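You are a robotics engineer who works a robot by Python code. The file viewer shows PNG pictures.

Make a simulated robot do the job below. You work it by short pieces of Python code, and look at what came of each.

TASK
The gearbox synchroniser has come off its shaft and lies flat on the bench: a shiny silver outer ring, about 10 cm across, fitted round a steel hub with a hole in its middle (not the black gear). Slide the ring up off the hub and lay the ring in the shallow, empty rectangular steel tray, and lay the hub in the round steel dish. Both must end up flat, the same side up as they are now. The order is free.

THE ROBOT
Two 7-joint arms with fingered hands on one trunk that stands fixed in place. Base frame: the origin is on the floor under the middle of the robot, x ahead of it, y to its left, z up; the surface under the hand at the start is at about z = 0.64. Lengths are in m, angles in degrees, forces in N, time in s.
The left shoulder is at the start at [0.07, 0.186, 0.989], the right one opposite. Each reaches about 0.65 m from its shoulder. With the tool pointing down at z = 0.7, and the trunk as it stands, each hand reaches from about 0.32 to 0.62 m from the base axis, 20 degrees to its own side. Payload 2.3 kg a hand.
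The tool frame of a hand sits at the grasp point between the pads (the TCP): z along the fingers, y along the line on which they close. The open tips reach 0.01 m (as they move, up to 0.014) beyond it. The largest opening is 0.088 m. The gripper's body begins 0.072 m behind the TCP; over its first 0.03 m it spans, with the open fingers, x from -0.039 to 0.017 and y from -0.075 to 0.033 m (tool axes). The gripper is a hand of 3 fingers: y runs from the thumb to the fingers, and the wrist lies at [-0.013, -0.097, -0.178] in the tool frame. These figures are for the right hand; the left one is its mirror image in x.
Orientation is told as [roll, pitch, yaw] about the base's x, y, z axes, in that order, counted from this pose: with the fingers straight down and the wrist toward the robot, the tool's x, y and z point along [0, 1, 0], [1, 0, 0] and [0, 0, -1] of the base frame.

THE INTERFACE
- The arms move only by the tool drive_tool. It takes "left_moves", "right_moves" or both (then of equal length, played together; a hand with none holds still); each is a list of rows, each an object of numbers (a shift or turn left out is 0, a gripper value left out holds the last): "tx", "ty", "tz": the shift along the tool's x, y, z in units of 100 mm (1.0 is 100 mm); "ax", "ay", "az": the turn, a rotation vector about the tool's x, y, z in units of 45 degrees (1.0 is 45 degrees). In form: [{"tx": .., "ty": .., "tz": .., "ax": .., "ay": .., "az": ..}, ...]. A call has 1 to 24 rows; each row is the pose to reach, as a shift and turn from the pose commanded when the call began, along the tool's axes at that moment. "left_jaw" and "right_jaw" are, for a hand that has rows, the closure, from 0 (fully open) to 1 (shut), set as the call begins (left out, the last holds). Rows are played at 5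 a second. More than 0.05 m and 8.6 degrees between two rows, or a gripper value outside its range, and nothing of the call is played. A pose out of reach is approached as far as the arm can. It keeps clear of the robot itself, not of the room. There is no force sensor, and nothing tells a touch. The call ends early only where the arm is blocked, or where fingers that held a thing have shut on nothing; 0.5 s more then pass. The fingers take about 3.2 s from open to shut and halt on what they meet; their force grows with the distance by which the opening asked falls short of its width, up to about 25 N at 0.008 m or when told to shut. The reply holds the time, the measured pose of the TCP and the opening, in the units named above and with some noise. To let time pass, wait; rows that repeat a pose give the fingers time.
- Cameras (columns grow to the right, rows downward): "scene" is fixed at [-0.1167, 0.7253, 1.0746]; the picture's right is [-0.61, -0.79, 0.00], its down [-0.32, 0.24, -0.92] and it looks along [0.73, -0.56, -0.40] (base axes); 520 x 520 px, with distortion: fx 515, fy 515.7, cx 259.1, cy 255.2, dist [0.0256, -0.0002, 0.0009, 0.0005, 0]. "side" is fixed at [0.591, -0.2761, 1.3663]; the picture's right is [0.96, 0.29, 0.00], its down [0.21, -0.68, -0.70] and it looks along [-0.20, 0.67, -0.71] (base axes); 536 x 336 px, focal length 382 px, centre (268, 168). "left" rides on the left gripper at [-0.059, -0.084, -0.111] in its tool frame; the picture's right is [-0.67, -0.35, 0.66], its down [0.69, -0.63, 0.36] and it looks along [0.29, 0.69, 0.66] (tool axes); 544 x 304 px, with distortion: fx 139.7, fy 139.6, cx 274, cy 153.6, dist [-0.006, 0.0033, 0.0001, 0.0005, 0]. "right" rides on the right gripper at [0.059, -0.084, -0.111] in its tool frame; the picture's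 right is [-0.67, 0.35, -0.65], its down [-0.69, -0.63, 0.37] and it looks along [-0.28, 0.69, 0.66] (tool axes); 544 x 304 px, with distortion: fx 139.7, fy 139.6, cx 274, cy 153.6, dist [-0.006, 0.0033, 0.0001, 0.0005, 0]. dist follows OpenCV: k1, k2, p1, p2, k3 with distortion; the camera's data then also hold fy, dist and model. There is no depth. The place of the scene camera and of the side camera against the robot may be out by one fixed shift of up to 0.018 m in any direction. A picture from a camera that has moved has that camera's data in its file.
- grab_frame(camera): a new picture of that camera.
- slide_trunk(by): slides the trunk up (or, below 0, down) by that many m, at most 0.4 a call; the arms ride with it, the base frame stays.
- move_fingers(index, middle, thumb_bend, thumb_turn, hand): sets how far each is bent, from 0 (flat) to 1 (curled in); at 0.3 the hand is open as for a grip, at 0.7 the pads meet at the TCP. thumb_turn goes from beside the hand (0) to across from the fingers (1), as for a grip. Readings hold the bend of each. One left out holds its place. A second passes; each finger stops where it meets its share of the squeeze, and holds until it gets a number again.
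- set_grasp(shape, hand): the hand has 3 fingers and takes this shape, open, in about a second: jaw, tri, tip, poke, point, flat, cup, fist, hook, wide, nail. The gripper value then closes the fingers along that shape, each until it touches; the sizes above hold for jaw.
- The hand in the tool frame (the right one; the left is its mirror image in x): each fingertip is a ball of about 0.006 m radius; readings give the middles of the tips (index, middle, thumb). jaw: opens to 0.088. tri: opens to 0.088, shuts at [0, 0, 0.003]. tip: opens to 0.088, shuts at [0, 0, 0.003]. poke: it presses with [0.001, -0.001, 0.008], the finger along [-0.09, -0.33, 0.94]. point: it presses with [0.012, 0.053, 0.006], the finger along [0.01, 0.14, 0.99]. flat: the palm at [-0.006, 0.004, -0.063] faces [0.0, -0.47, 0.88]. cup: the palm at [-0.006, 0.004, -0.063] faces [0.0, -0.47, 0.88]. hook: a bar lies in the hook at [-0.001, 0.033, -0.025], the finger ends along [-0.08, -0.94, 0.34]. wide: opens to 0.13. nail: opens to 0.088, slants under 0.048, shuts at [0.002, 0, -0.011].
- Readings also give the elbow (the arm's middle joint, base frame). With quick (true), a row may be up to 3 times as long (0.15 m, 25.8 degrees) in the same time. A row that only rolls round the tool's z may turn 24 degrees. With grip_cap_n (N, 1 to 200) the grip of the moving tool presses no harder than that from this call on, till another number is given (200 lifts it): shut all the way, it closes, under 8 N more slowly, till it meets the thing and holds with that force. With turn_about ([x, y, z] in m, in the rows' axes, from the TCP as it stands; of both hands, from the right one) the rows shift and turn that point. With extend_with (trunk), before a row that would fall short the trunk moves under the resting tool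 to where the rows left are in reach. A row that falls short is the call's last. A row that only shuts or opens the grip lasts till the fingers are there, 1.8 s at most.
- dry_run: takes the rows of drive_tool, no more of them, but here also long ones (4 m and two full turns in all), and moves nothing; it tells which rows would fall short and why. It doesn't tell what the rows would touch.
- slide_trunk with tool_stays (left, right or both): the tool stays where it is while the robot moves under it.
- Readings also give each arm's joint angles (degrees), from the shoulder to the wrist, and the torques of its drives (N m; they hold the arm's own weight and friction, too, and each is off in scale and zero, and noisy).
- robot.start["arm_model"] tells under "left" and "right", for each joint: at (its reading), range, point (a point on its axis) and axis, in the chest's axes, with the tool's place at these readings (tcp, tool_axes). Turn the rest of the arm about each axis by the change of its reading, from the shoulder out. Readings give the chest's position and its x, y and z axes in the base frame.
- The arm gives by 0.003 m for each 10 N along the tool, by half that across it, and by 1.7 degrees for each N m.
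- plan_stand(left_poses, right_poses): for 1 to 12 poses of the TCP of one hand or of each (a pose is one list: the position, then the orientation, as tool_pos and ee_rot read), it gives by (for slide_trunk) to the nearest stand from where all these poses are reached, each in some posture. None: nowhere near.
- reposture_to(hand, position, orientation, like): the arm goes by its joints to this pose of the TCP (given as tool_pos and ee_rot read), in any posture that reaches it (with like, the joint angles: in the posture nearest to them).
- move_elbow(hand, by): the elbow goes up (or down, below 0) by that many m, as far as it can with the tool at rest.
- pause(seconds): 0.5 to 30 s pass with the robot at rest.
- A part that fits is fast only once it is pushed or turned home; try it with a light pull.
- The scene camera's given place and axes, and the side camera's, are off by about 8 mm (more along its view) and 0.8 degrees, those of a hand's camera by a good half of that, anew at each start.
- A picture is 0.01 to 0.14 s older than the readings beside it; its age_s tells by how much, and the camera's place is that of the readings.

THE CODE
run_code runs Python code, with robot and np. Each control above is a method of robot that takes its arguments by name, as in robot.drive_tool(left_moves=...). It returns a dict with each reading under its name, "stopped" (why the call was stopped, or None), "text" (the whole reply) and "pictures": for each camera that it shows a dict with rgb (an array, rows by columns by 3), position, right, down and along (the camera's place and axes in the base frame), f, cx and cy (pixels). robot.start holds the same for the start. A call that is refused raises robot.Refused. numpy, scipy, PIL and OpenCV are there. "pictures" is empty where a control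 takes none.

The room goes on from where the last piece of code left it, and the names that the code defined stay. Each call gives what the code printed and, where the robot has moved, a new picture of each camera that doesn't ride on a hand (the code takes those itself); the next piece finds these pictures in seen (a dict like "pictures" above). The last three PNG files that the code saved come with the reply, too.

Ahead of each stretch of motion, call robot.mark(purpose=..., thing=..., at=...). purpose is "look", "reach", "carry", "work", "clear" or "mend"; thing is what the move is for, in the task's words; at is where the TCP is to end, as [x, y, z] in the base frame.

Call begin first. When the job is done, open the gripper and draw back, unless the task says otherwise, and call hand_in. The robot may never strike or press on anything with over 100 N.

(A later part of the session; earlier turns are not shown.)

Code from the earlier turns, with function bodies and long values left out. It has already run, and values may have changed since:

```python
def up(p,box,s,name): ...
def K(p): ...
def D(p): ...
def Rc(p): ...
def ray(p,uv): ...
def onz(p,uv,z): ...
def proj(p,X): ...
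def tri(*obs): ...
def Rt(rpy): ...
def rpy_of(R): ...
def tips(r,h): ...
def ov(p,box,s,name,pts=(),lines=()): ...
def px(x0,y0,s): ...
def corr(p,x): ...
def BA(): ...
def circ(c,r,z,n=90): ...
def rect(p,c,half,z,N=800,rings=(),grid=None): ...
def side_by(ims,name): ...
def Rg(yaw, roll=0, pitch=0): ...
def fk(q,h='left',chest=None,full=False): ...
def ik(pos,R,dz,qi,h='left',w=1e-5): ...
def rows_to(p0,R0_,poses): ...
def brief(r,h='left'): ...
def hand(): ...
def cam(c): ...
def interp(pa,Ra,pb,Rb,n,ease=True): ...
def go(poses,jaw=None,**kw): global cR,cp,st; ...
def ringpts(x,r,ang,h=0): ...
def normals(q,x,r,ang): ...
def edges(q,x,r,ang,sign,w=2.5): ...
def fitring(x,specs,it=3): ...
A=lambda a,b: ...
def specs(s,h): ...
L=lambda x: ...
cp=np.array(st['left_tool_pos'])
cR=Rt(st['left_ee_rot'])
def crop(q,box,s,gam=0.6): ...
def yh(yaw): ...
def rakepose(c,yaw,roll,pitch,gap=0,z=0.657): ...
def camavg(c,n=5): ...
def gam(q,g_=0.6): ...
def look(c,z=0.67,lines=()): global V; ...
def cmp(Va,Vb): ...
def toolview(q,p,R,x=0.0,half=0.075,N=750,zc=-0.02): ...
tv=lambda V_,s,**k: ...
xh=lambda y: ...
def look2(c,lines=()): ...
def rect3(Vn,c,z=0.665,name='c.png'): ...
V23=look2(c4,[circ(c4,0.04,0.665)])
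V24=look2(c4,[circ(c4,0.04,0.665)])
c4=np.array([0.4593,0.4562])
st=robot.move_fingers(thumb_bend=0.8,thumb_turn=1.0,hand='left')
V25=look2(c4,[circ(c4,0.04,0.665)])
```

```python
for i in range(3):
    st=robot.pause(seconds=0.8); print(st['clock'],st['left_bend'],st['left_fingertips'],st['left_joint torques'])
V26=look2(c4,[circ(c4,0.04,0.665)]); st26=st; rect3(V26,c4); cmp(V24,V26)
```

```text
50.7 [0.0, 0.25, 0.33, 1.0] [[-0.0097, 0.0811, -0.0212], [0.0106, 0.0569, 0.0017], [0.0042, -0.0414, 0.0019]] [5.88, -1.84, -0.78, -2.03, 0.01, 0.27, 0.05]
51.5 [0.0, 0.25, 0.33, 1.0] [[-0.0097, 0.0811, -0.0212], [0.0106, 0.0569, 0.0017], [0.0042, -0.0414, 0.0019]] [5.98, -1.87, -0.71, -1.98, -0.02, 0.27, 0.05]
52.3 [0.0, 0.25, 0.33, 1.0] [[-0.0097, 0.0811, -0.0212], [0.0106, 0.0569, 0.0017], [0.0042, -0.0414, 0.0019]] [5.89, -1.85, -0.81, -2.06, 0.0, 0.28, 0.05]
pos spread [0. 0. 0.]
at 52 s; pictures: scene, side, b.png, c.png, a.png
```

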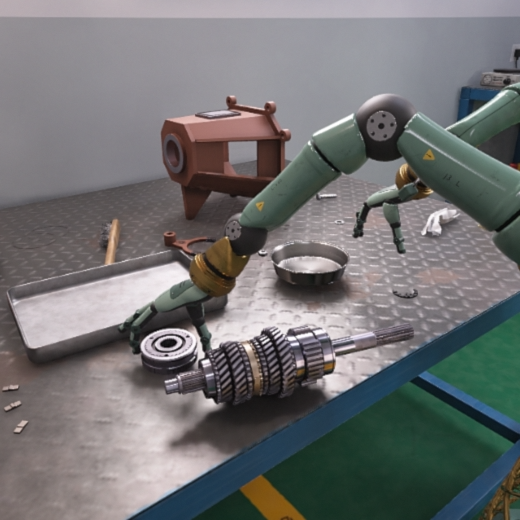

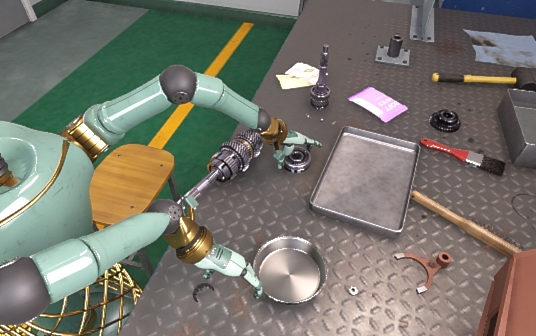

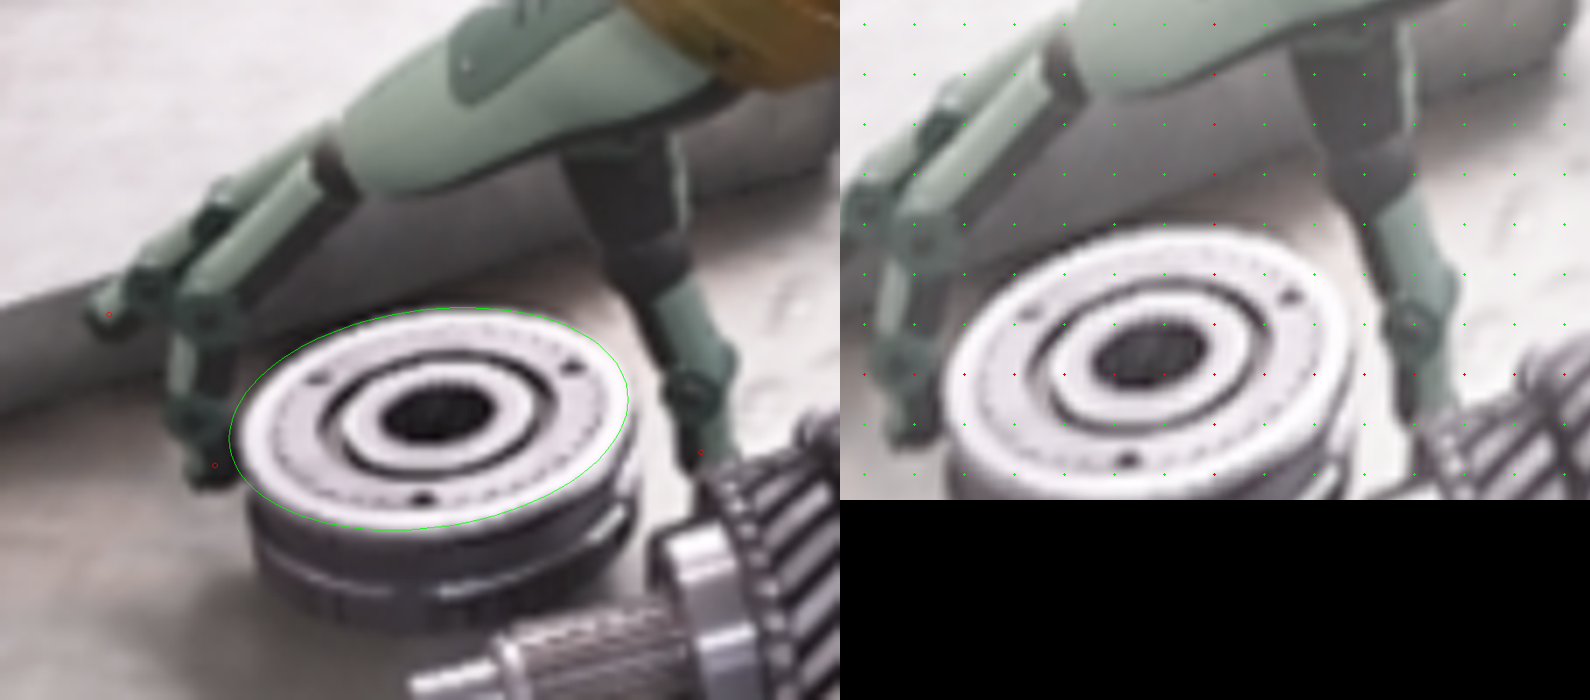

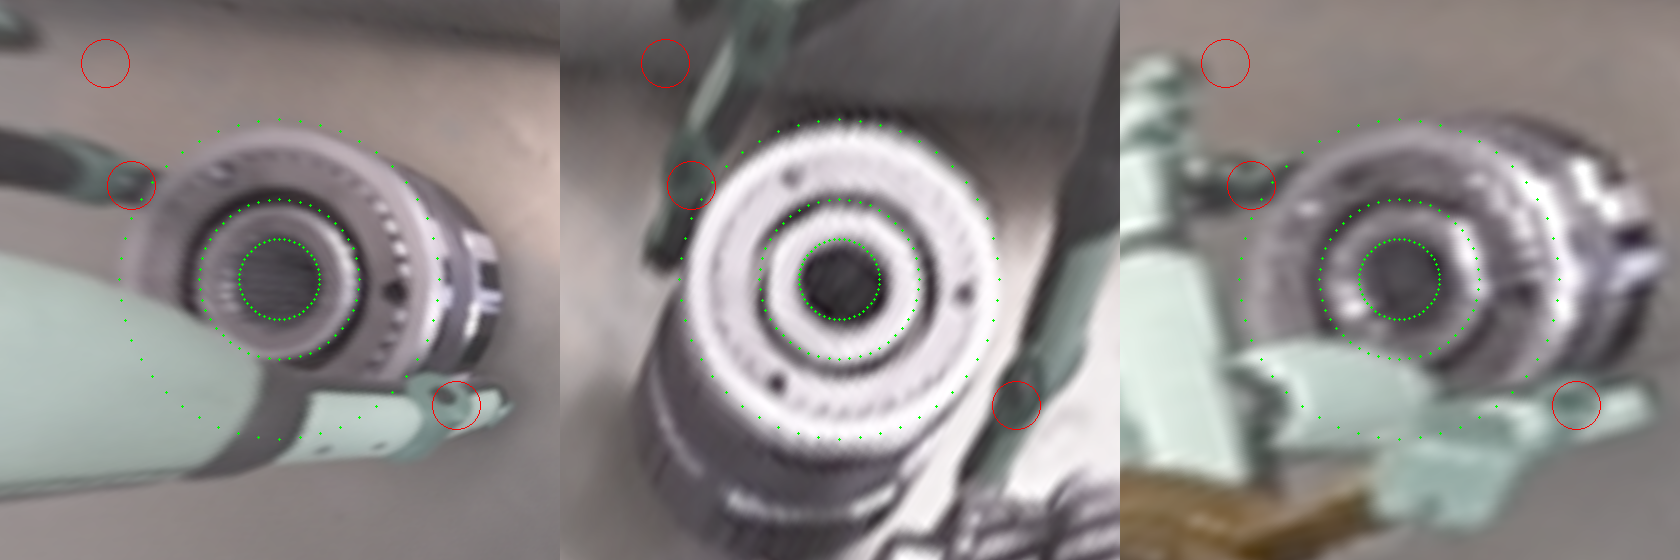

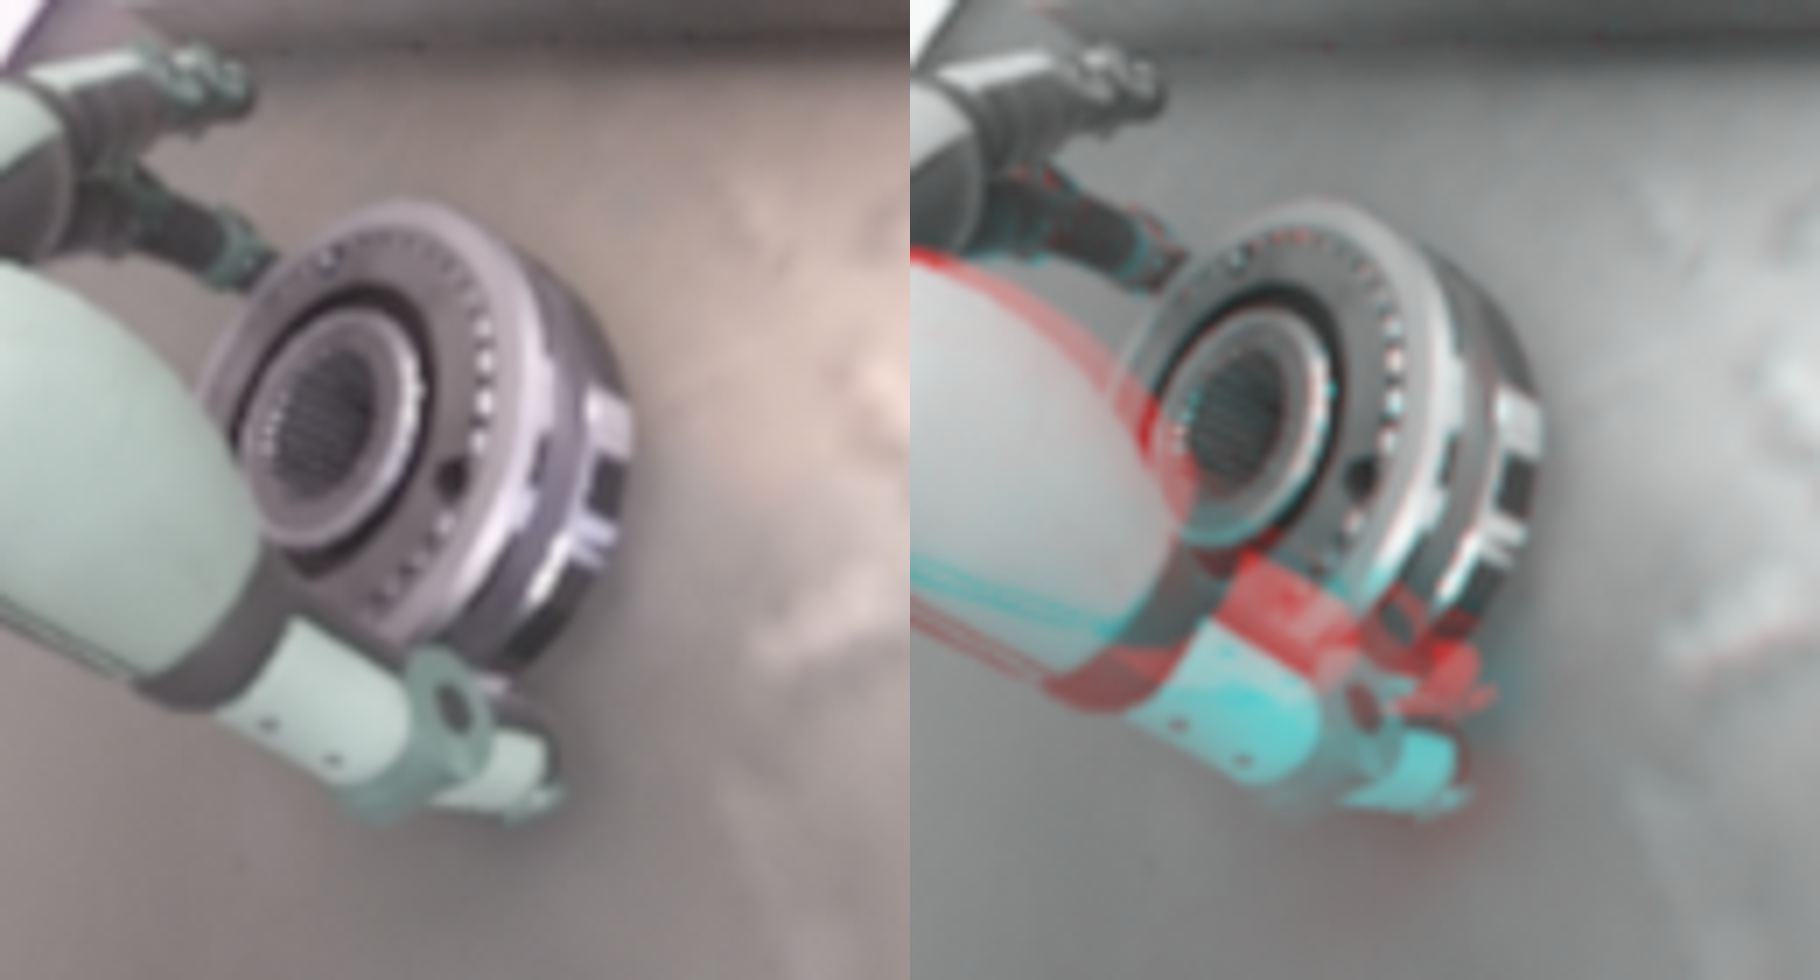

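```python
st=robot.move_fingers(thumb_bend=0.74,thumb_turn=1.0,hand='left'); print(st['clock'],st['left_bend'],st['left_fingertips'],st['left_joint torques'])
st=robot.pause(seconds=1.2); print(st['clock'],st['left_bend'],st['left_fingertips'],st['left_joint torques']); print(tips(st,'left'))
V27=look2(c4,[circ(c4,0.04,0.665)]); st27=st; rect3(V27,c4); cmp(V24,V27)
```

```text
53.6 [0.0, 0.21, 0.0, 1.0] [[-0.0097, 0.0811, -0.0212], [0.0091, 0.0629, 0.0005], [-0.0011, -0.024, 0.0053]] [5.87, -2.6, -0.22, -1.78, 0.14, 0.52, 0.14]
54.8 [0.0, 0.21, 0.0, 1.0] [[-0.0097, 0.0811, -0.0212], [0.0091, 0.0629, 0.0005], [0.0004, -0.0243, 0.0056]] [5.76, -2.36, 0.17, -2.04, 0.07, 0.39, 0.07]
[[0.513  0.4997 0.6798]
 [0.4873 0.4971 0.6578]
 [0.4408 0.4229 0.6513]]
pos spread [0. 0. 0.]
at 55 s; pictures: scene, side, b.png, c.png, a.png
```

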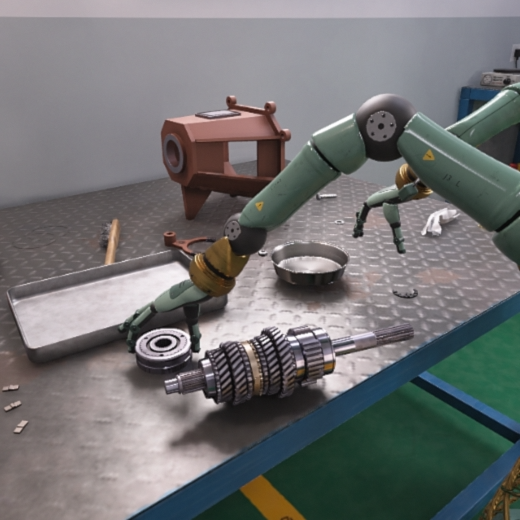

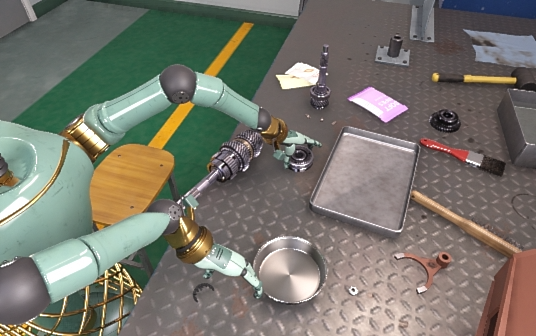

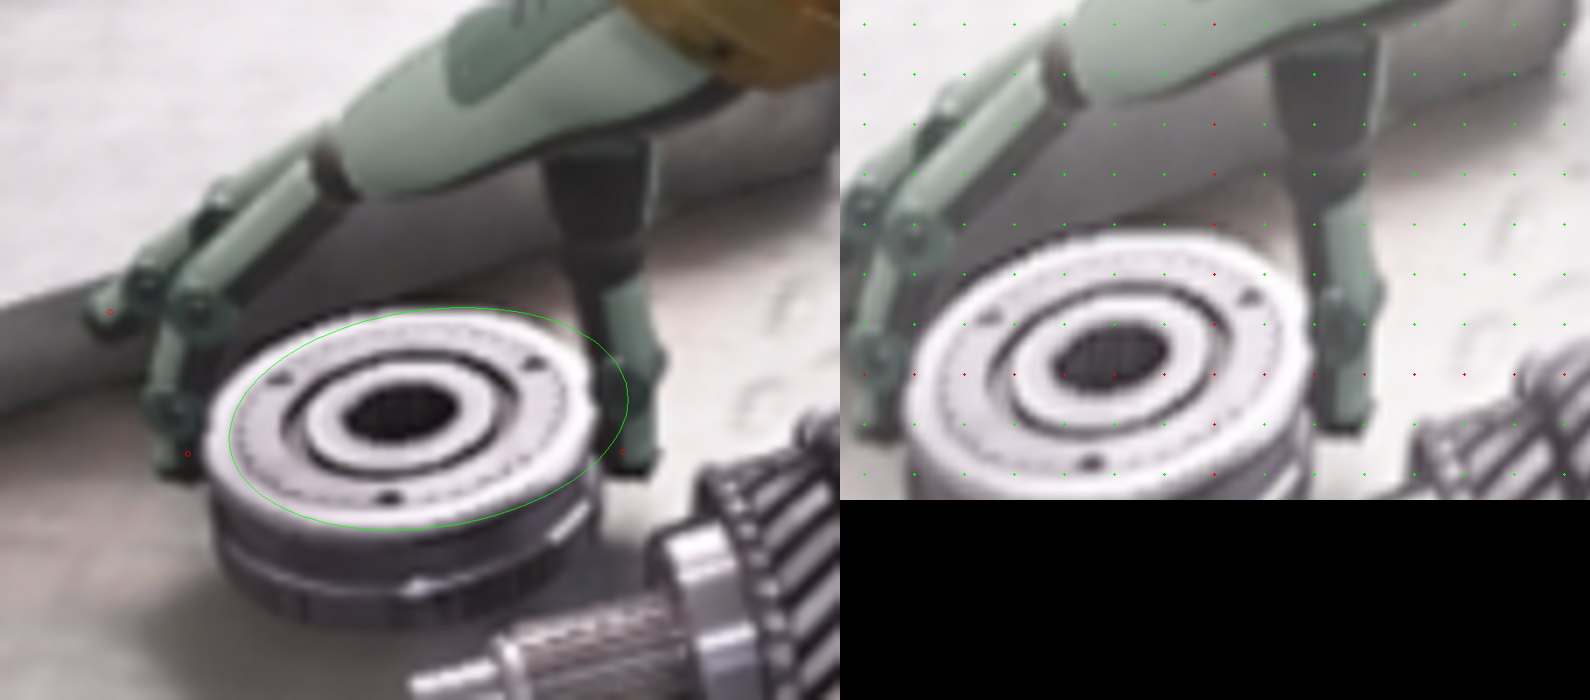

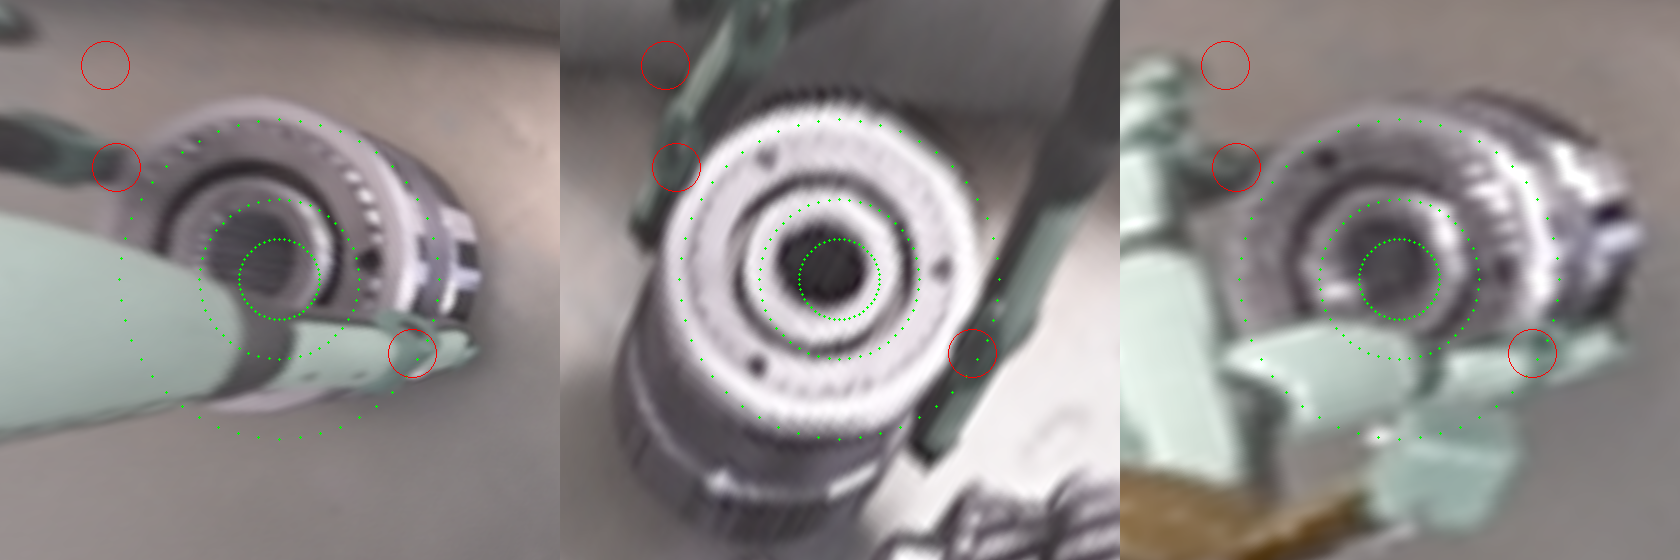

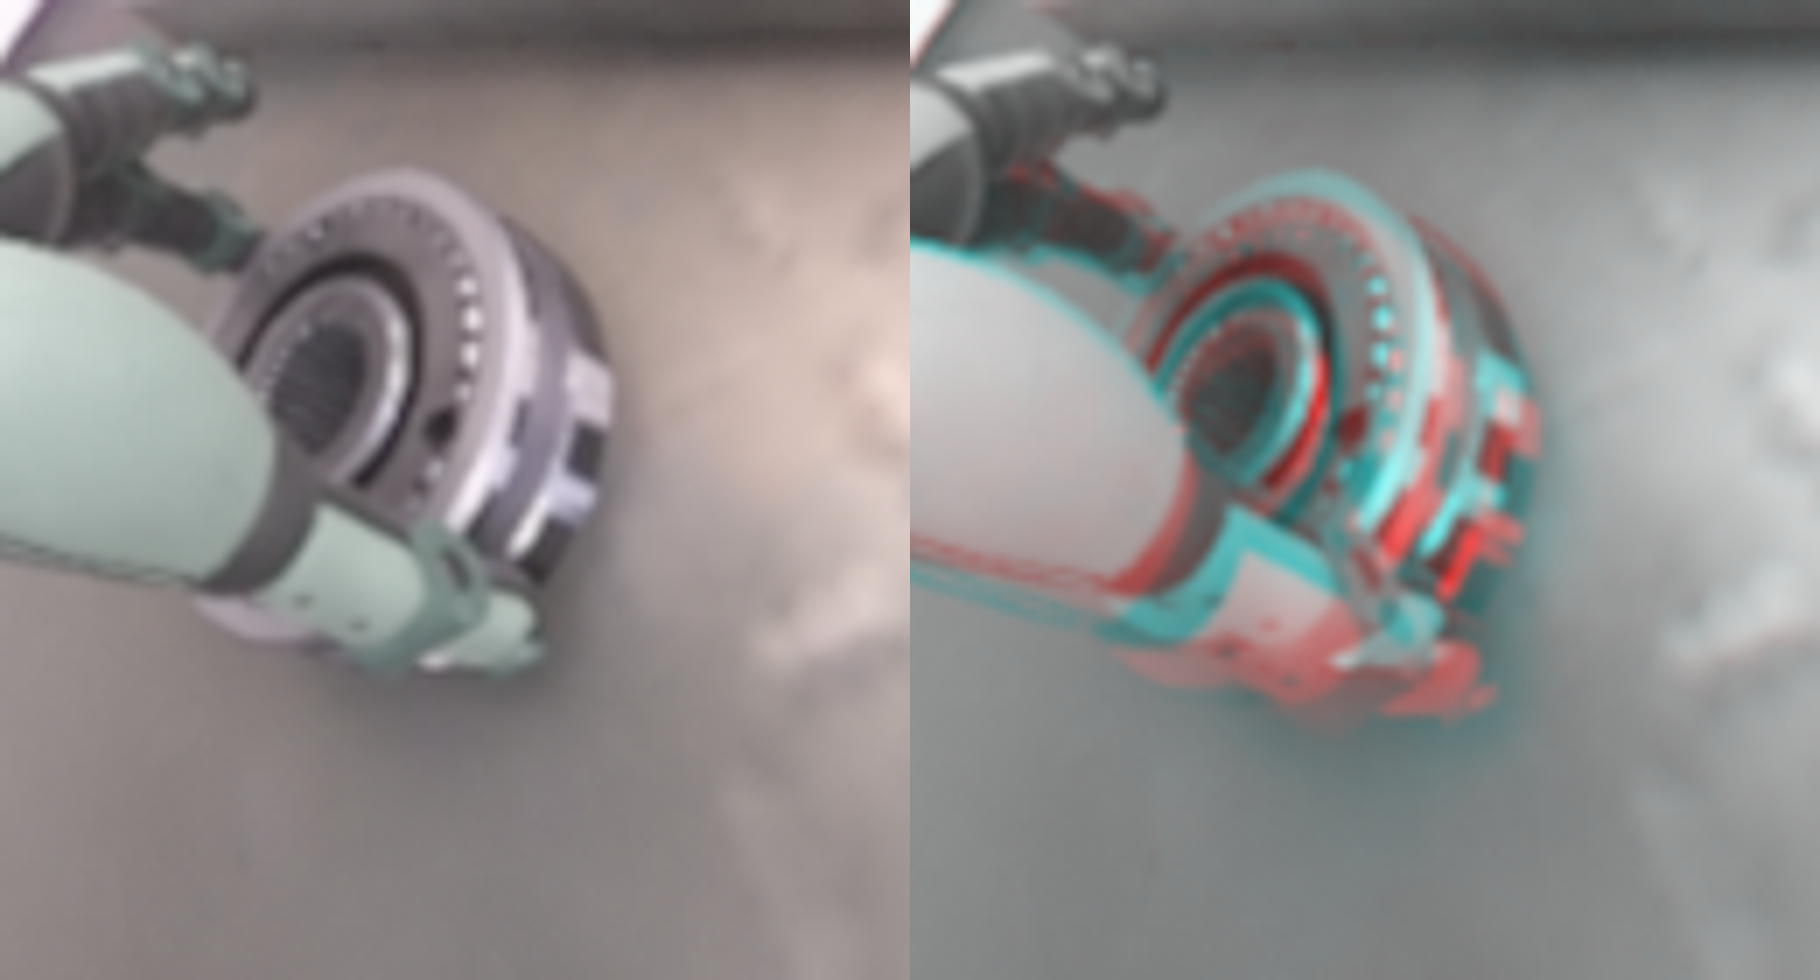

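```python
c5=np.array([0.4632,0.4608])
robot.mark(purpose='work',thing='silver outer ring',at=[float(cp[0]),float(cp[1]),0.70])
go(interp(cp,cR,cp+[0,0,0.010],cR,6,ease=False))
V28=look2(c5,[circ(c5,0.04,0.675)]); st28=st; cmp(V27,V28)
```

```text
stopped None clock 56.4
  tool_pos [0.457, 0.4409, 0.6665]
  ee_rot [-0.2, -1.0, 52.2]
  gripper_width 0.0934
  bend [0.0, 0.21, 0.0, 1.0]
  fingertips [[-0.0097, 0.0811, -0.0212], [0.0087, 0.062, 0.0011], [-0.0015, -0.0248, 0.0043]]
  joint angles [128.4, 16.6, -28.0, 83.2, -20.4, -9.7, 45.3]
  joint torques [7.54, -2.82, -1.17, -2.7, 0.04, 0.51, 0.12]
  elbow [0.2537, 0.2616, 0.9788]
  chest [0.0045, 0.0034, 0.8585]
  cmd [0.4574 0.4438 0.6669] [-0. -1. 52.]
[[0.5141 0.4988 0.6891]
 [0.4881 0.4952 0.6665]
 [0.443  0.4204 0.6618]]
pos spread [0. 0. 0.]
at 56 s; pictures: scene, side, c.png, b.png, a.png
```

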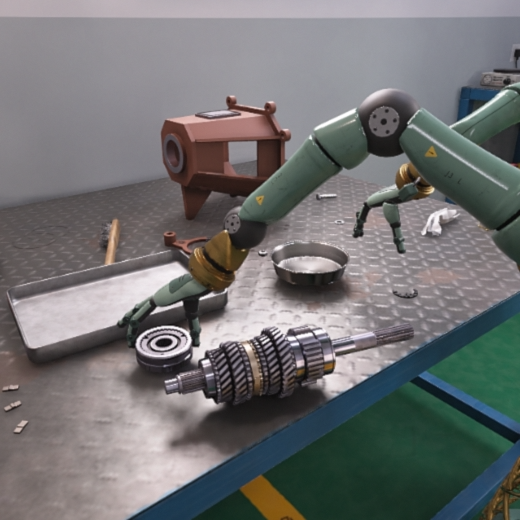

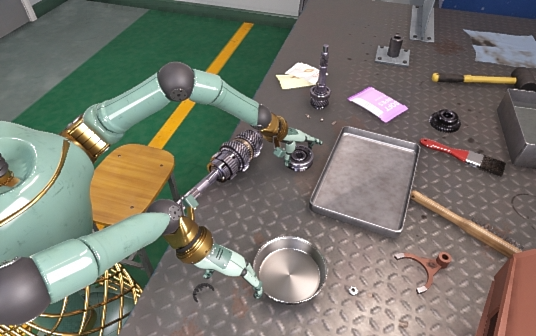

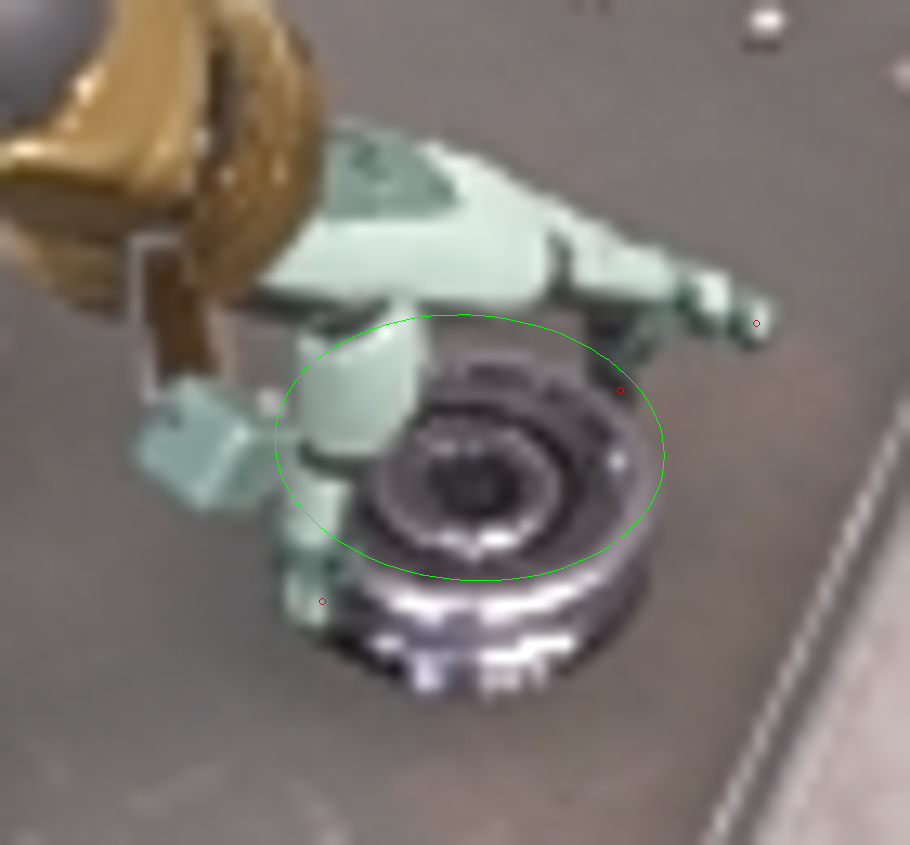

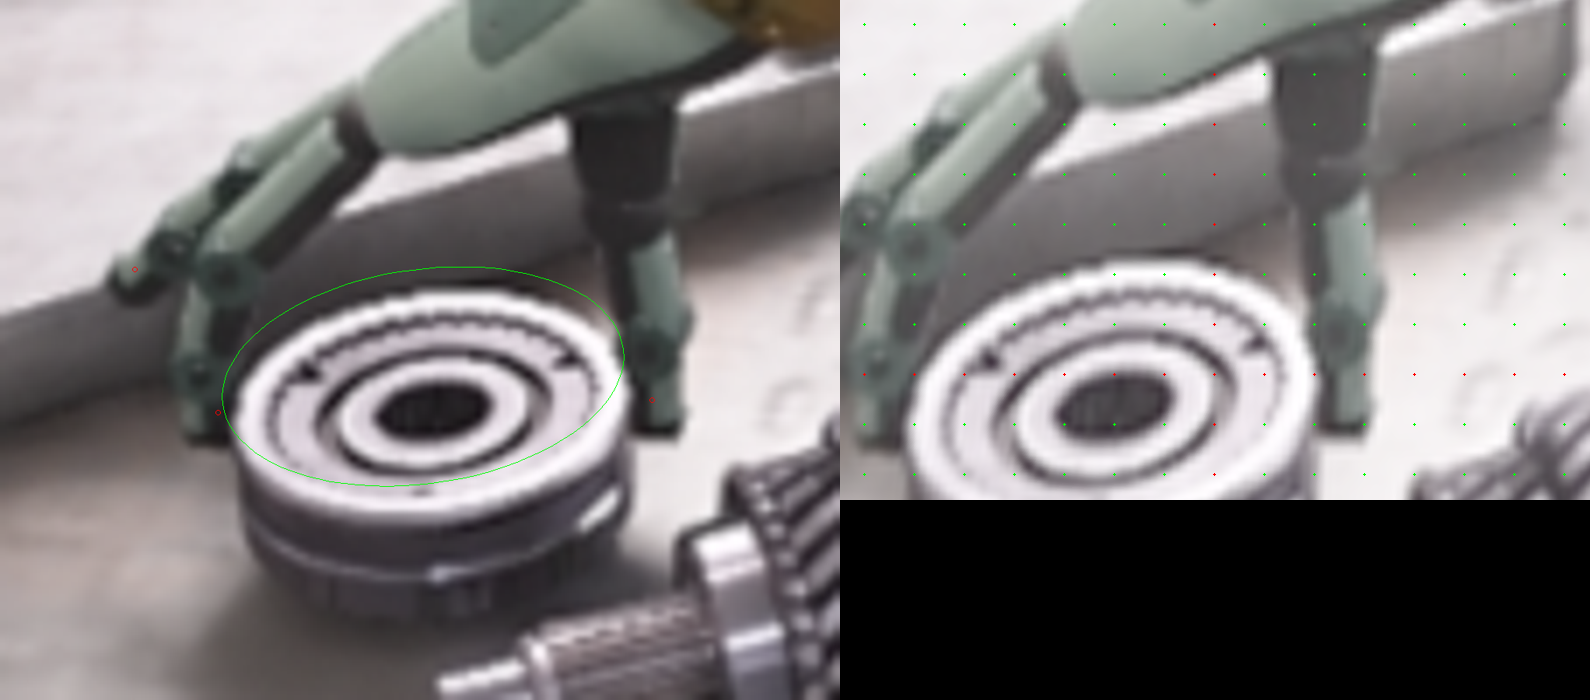

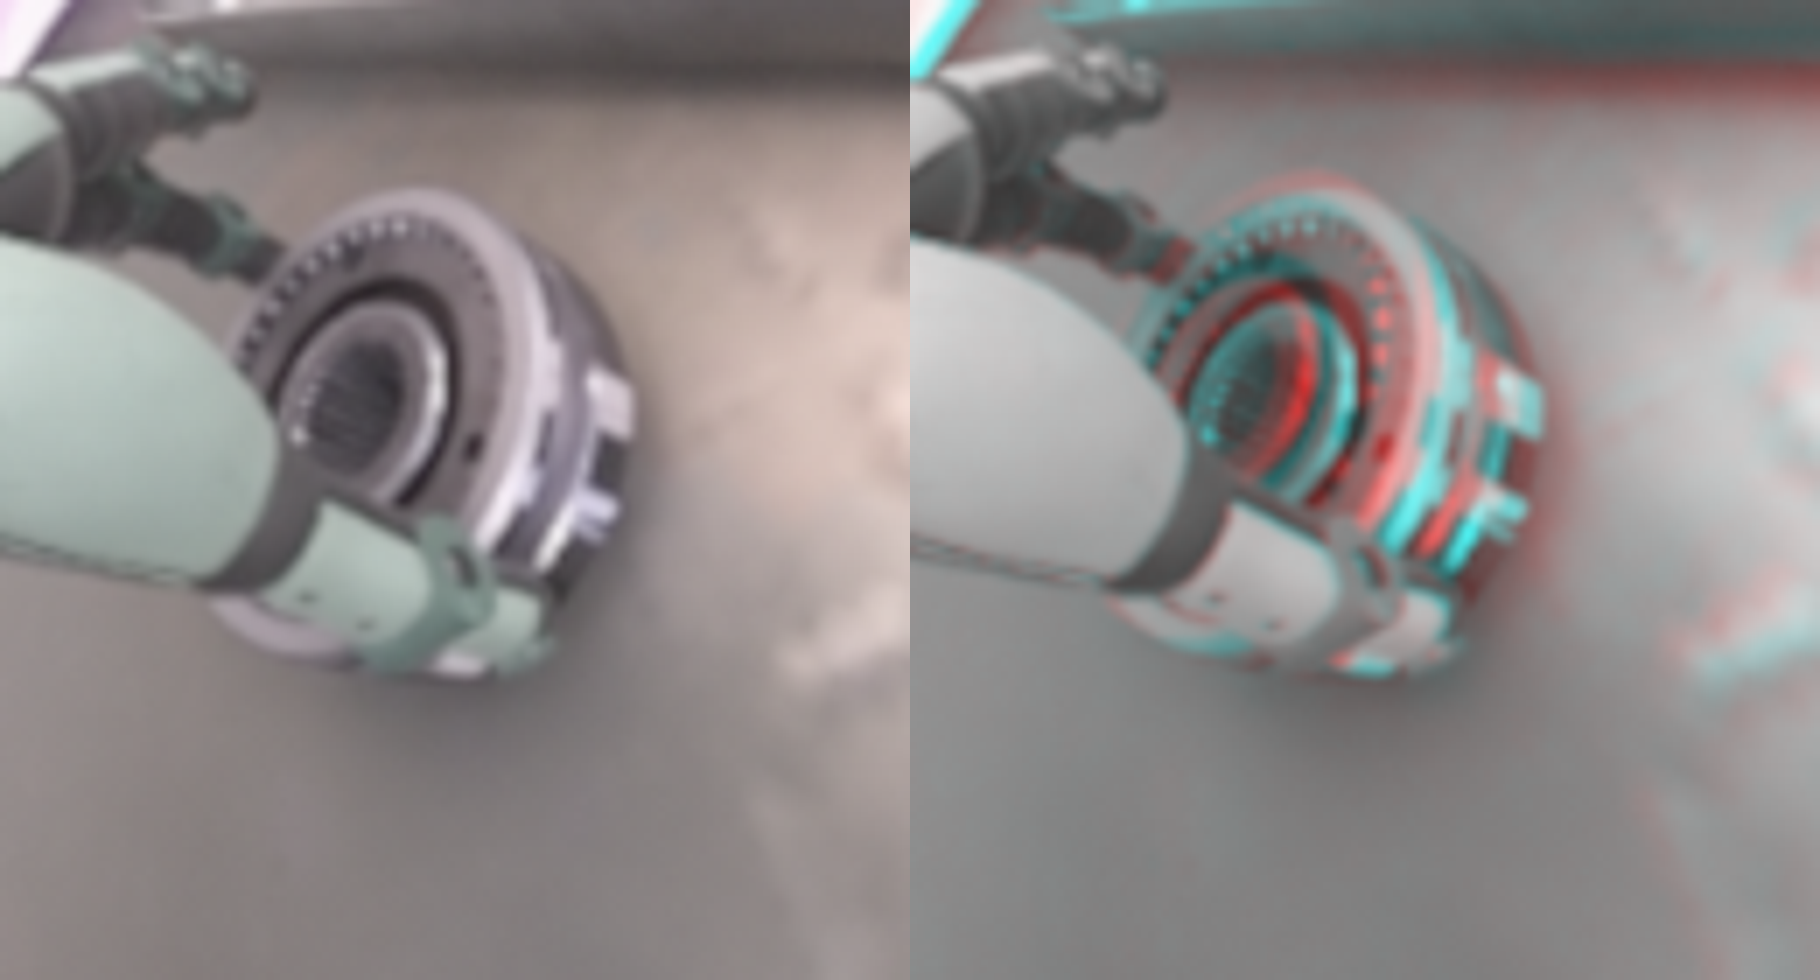

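```python
import time
r=robot.grab_frame(camera='left'); print({k:v for k,v in r.items() if k!='pictures'})
st=robot.pause(seconds=0.6); print(st['clock'],st['left_bend'],st['left_fingertips'],st['left_joint torques'])
V29=look2(c5,[circ(c5,0.04,0.675)]); st29=st; cmp(V28,V29)
```

```text
{'stopped': None, 'text': 'taken', 'taken': ''}
57.0 [0.0, 0.21, 0.0, 1.0] [[-0.0097, 0.0811, -0.0212], [0.0087, 0.062, 0.0011], [-0.0015, -0.0248, 0.0043]] [6.97, -2.57, -0.96, -2.79, -0.03, 0.54, 0.07]
pos spread [0. 0. 0.]
at 57 s; pictures: scene, side, c.png, b.png, a.png
```

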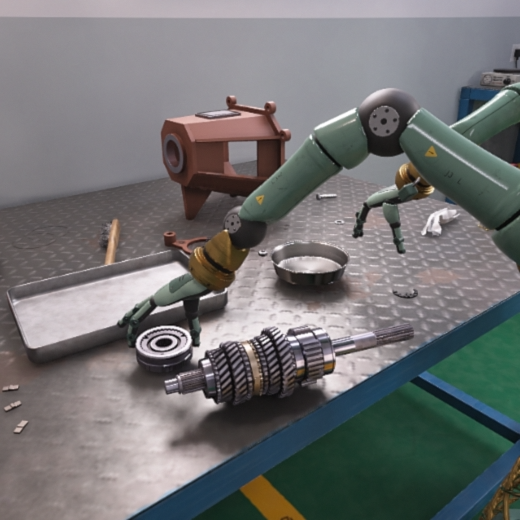

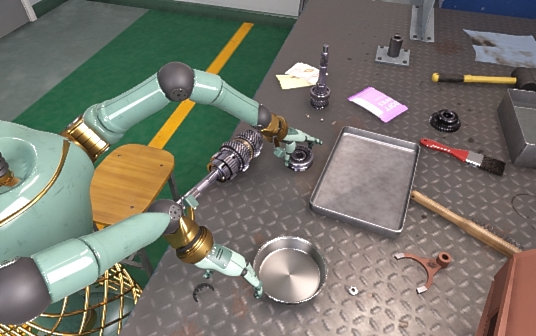

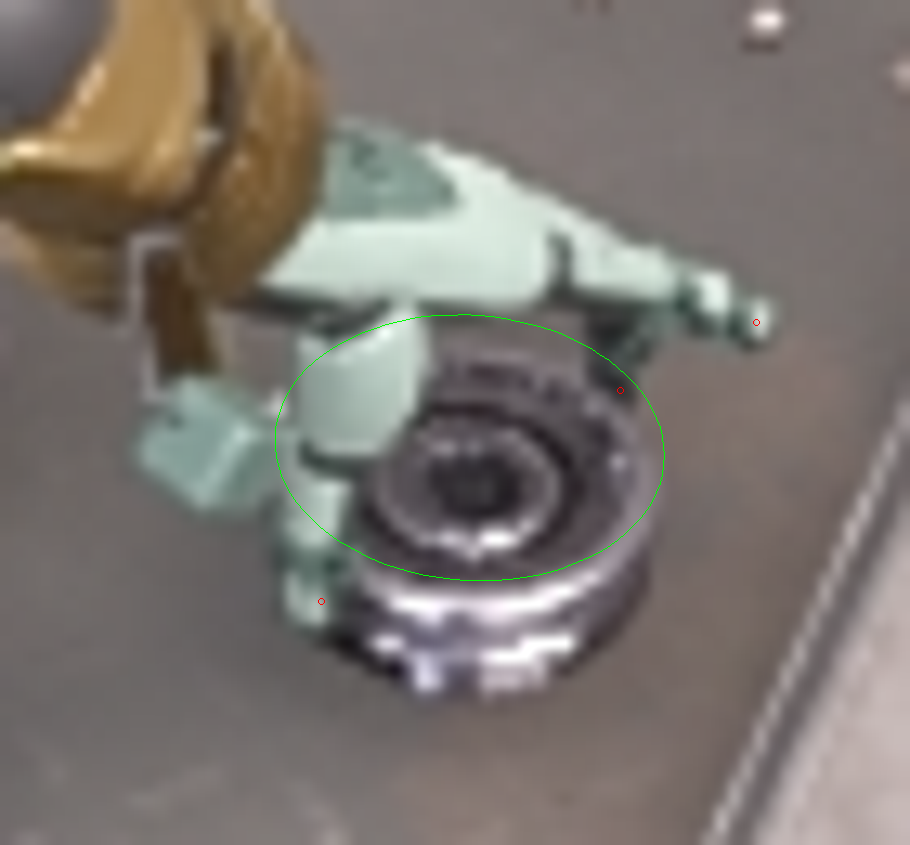

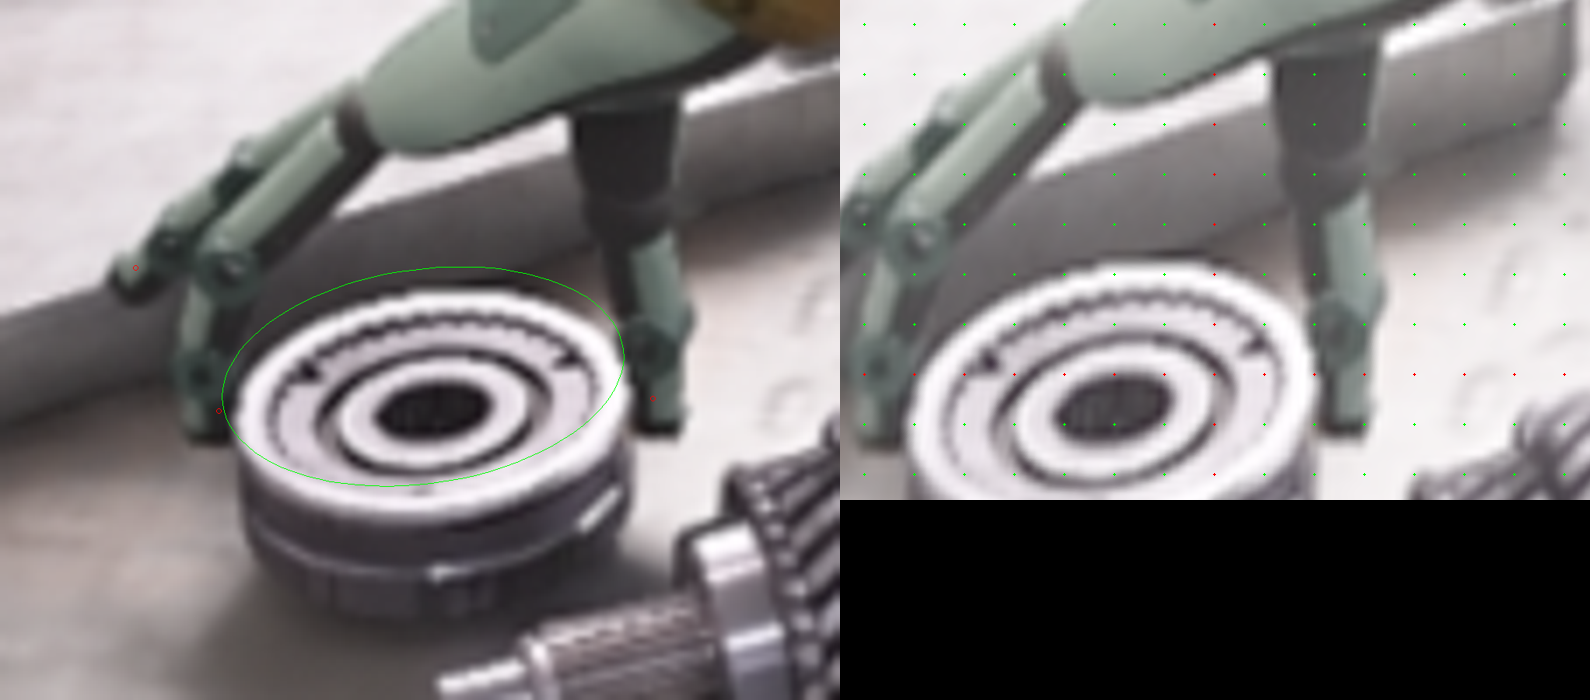

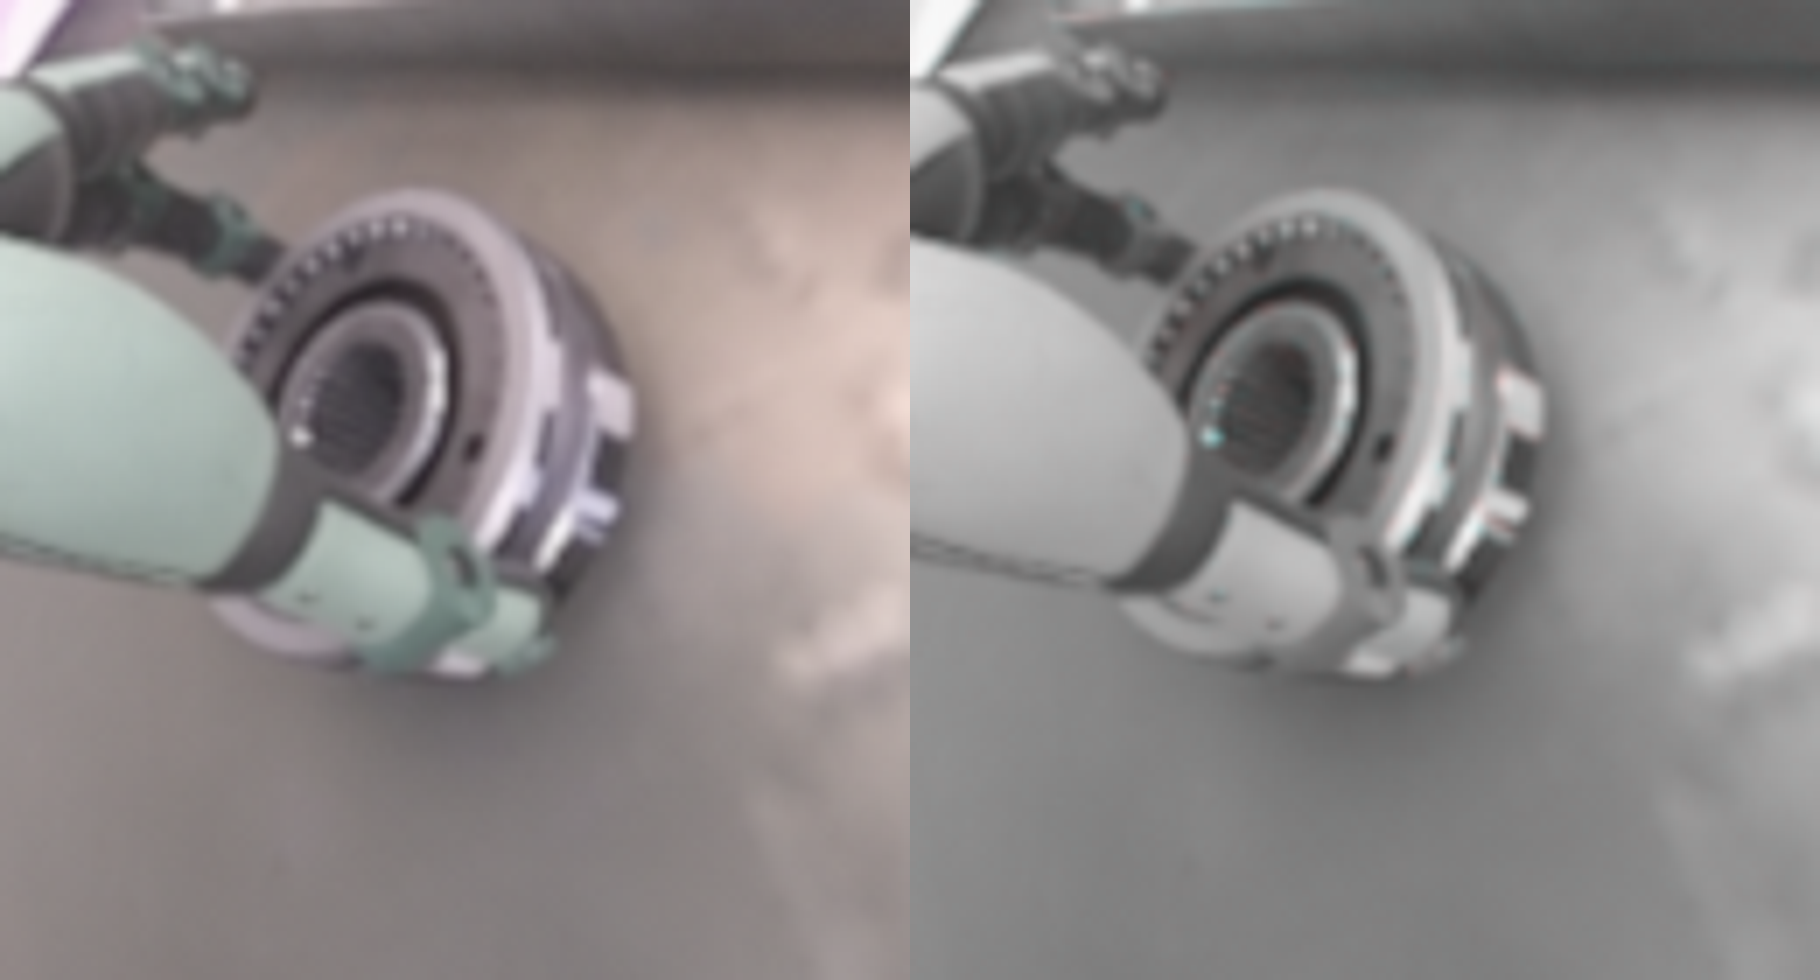

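```python
go(interp(cp,cR,cp+[0,0,0.007],cR,5,ease=False))
V30=look2(c5,[circ(c5,0.04,0.6755)]); st30=st; cmp(V29,V30)
```

```text
stopped None clock 58.1
  tool_pos [0.4561, 0.4402, 0.6716]
  ee_rot [-0.2, -0.9, 52.2]
  gripper_width 0.0935
  bend [0.0, 0.21, 0.0, 1.0]
  fingertips [[-0.0097, 0.0811, -0.0212], [0.0087, 0.062, 0.0011], [-0.0015, -0.0248, 0.0043]]
  joint angles [129.7, 16.5, -28.1, 83.5, -20.5, -10.7, 44.9]
  joint torques [7.29, -2.94, -1.09, -2.72, -0.07, 0.57, 0.04]
  elbow [0.2486, 0.2642, 0.9815]
  chest [0.006, 0.0025, 0.8584]
  cmd [0.4574 0.4438 0.6739] [-0. -1. 52.]
[[0.5132 0.4981 0.6941]
 [0.4872 0.4945 0.6714]
 [0.4421 0.4197 0.6669]]
pos spread [0. 0. 0.]
at 58 s; pictures: scene, side, c.png, b.png, a.png
```

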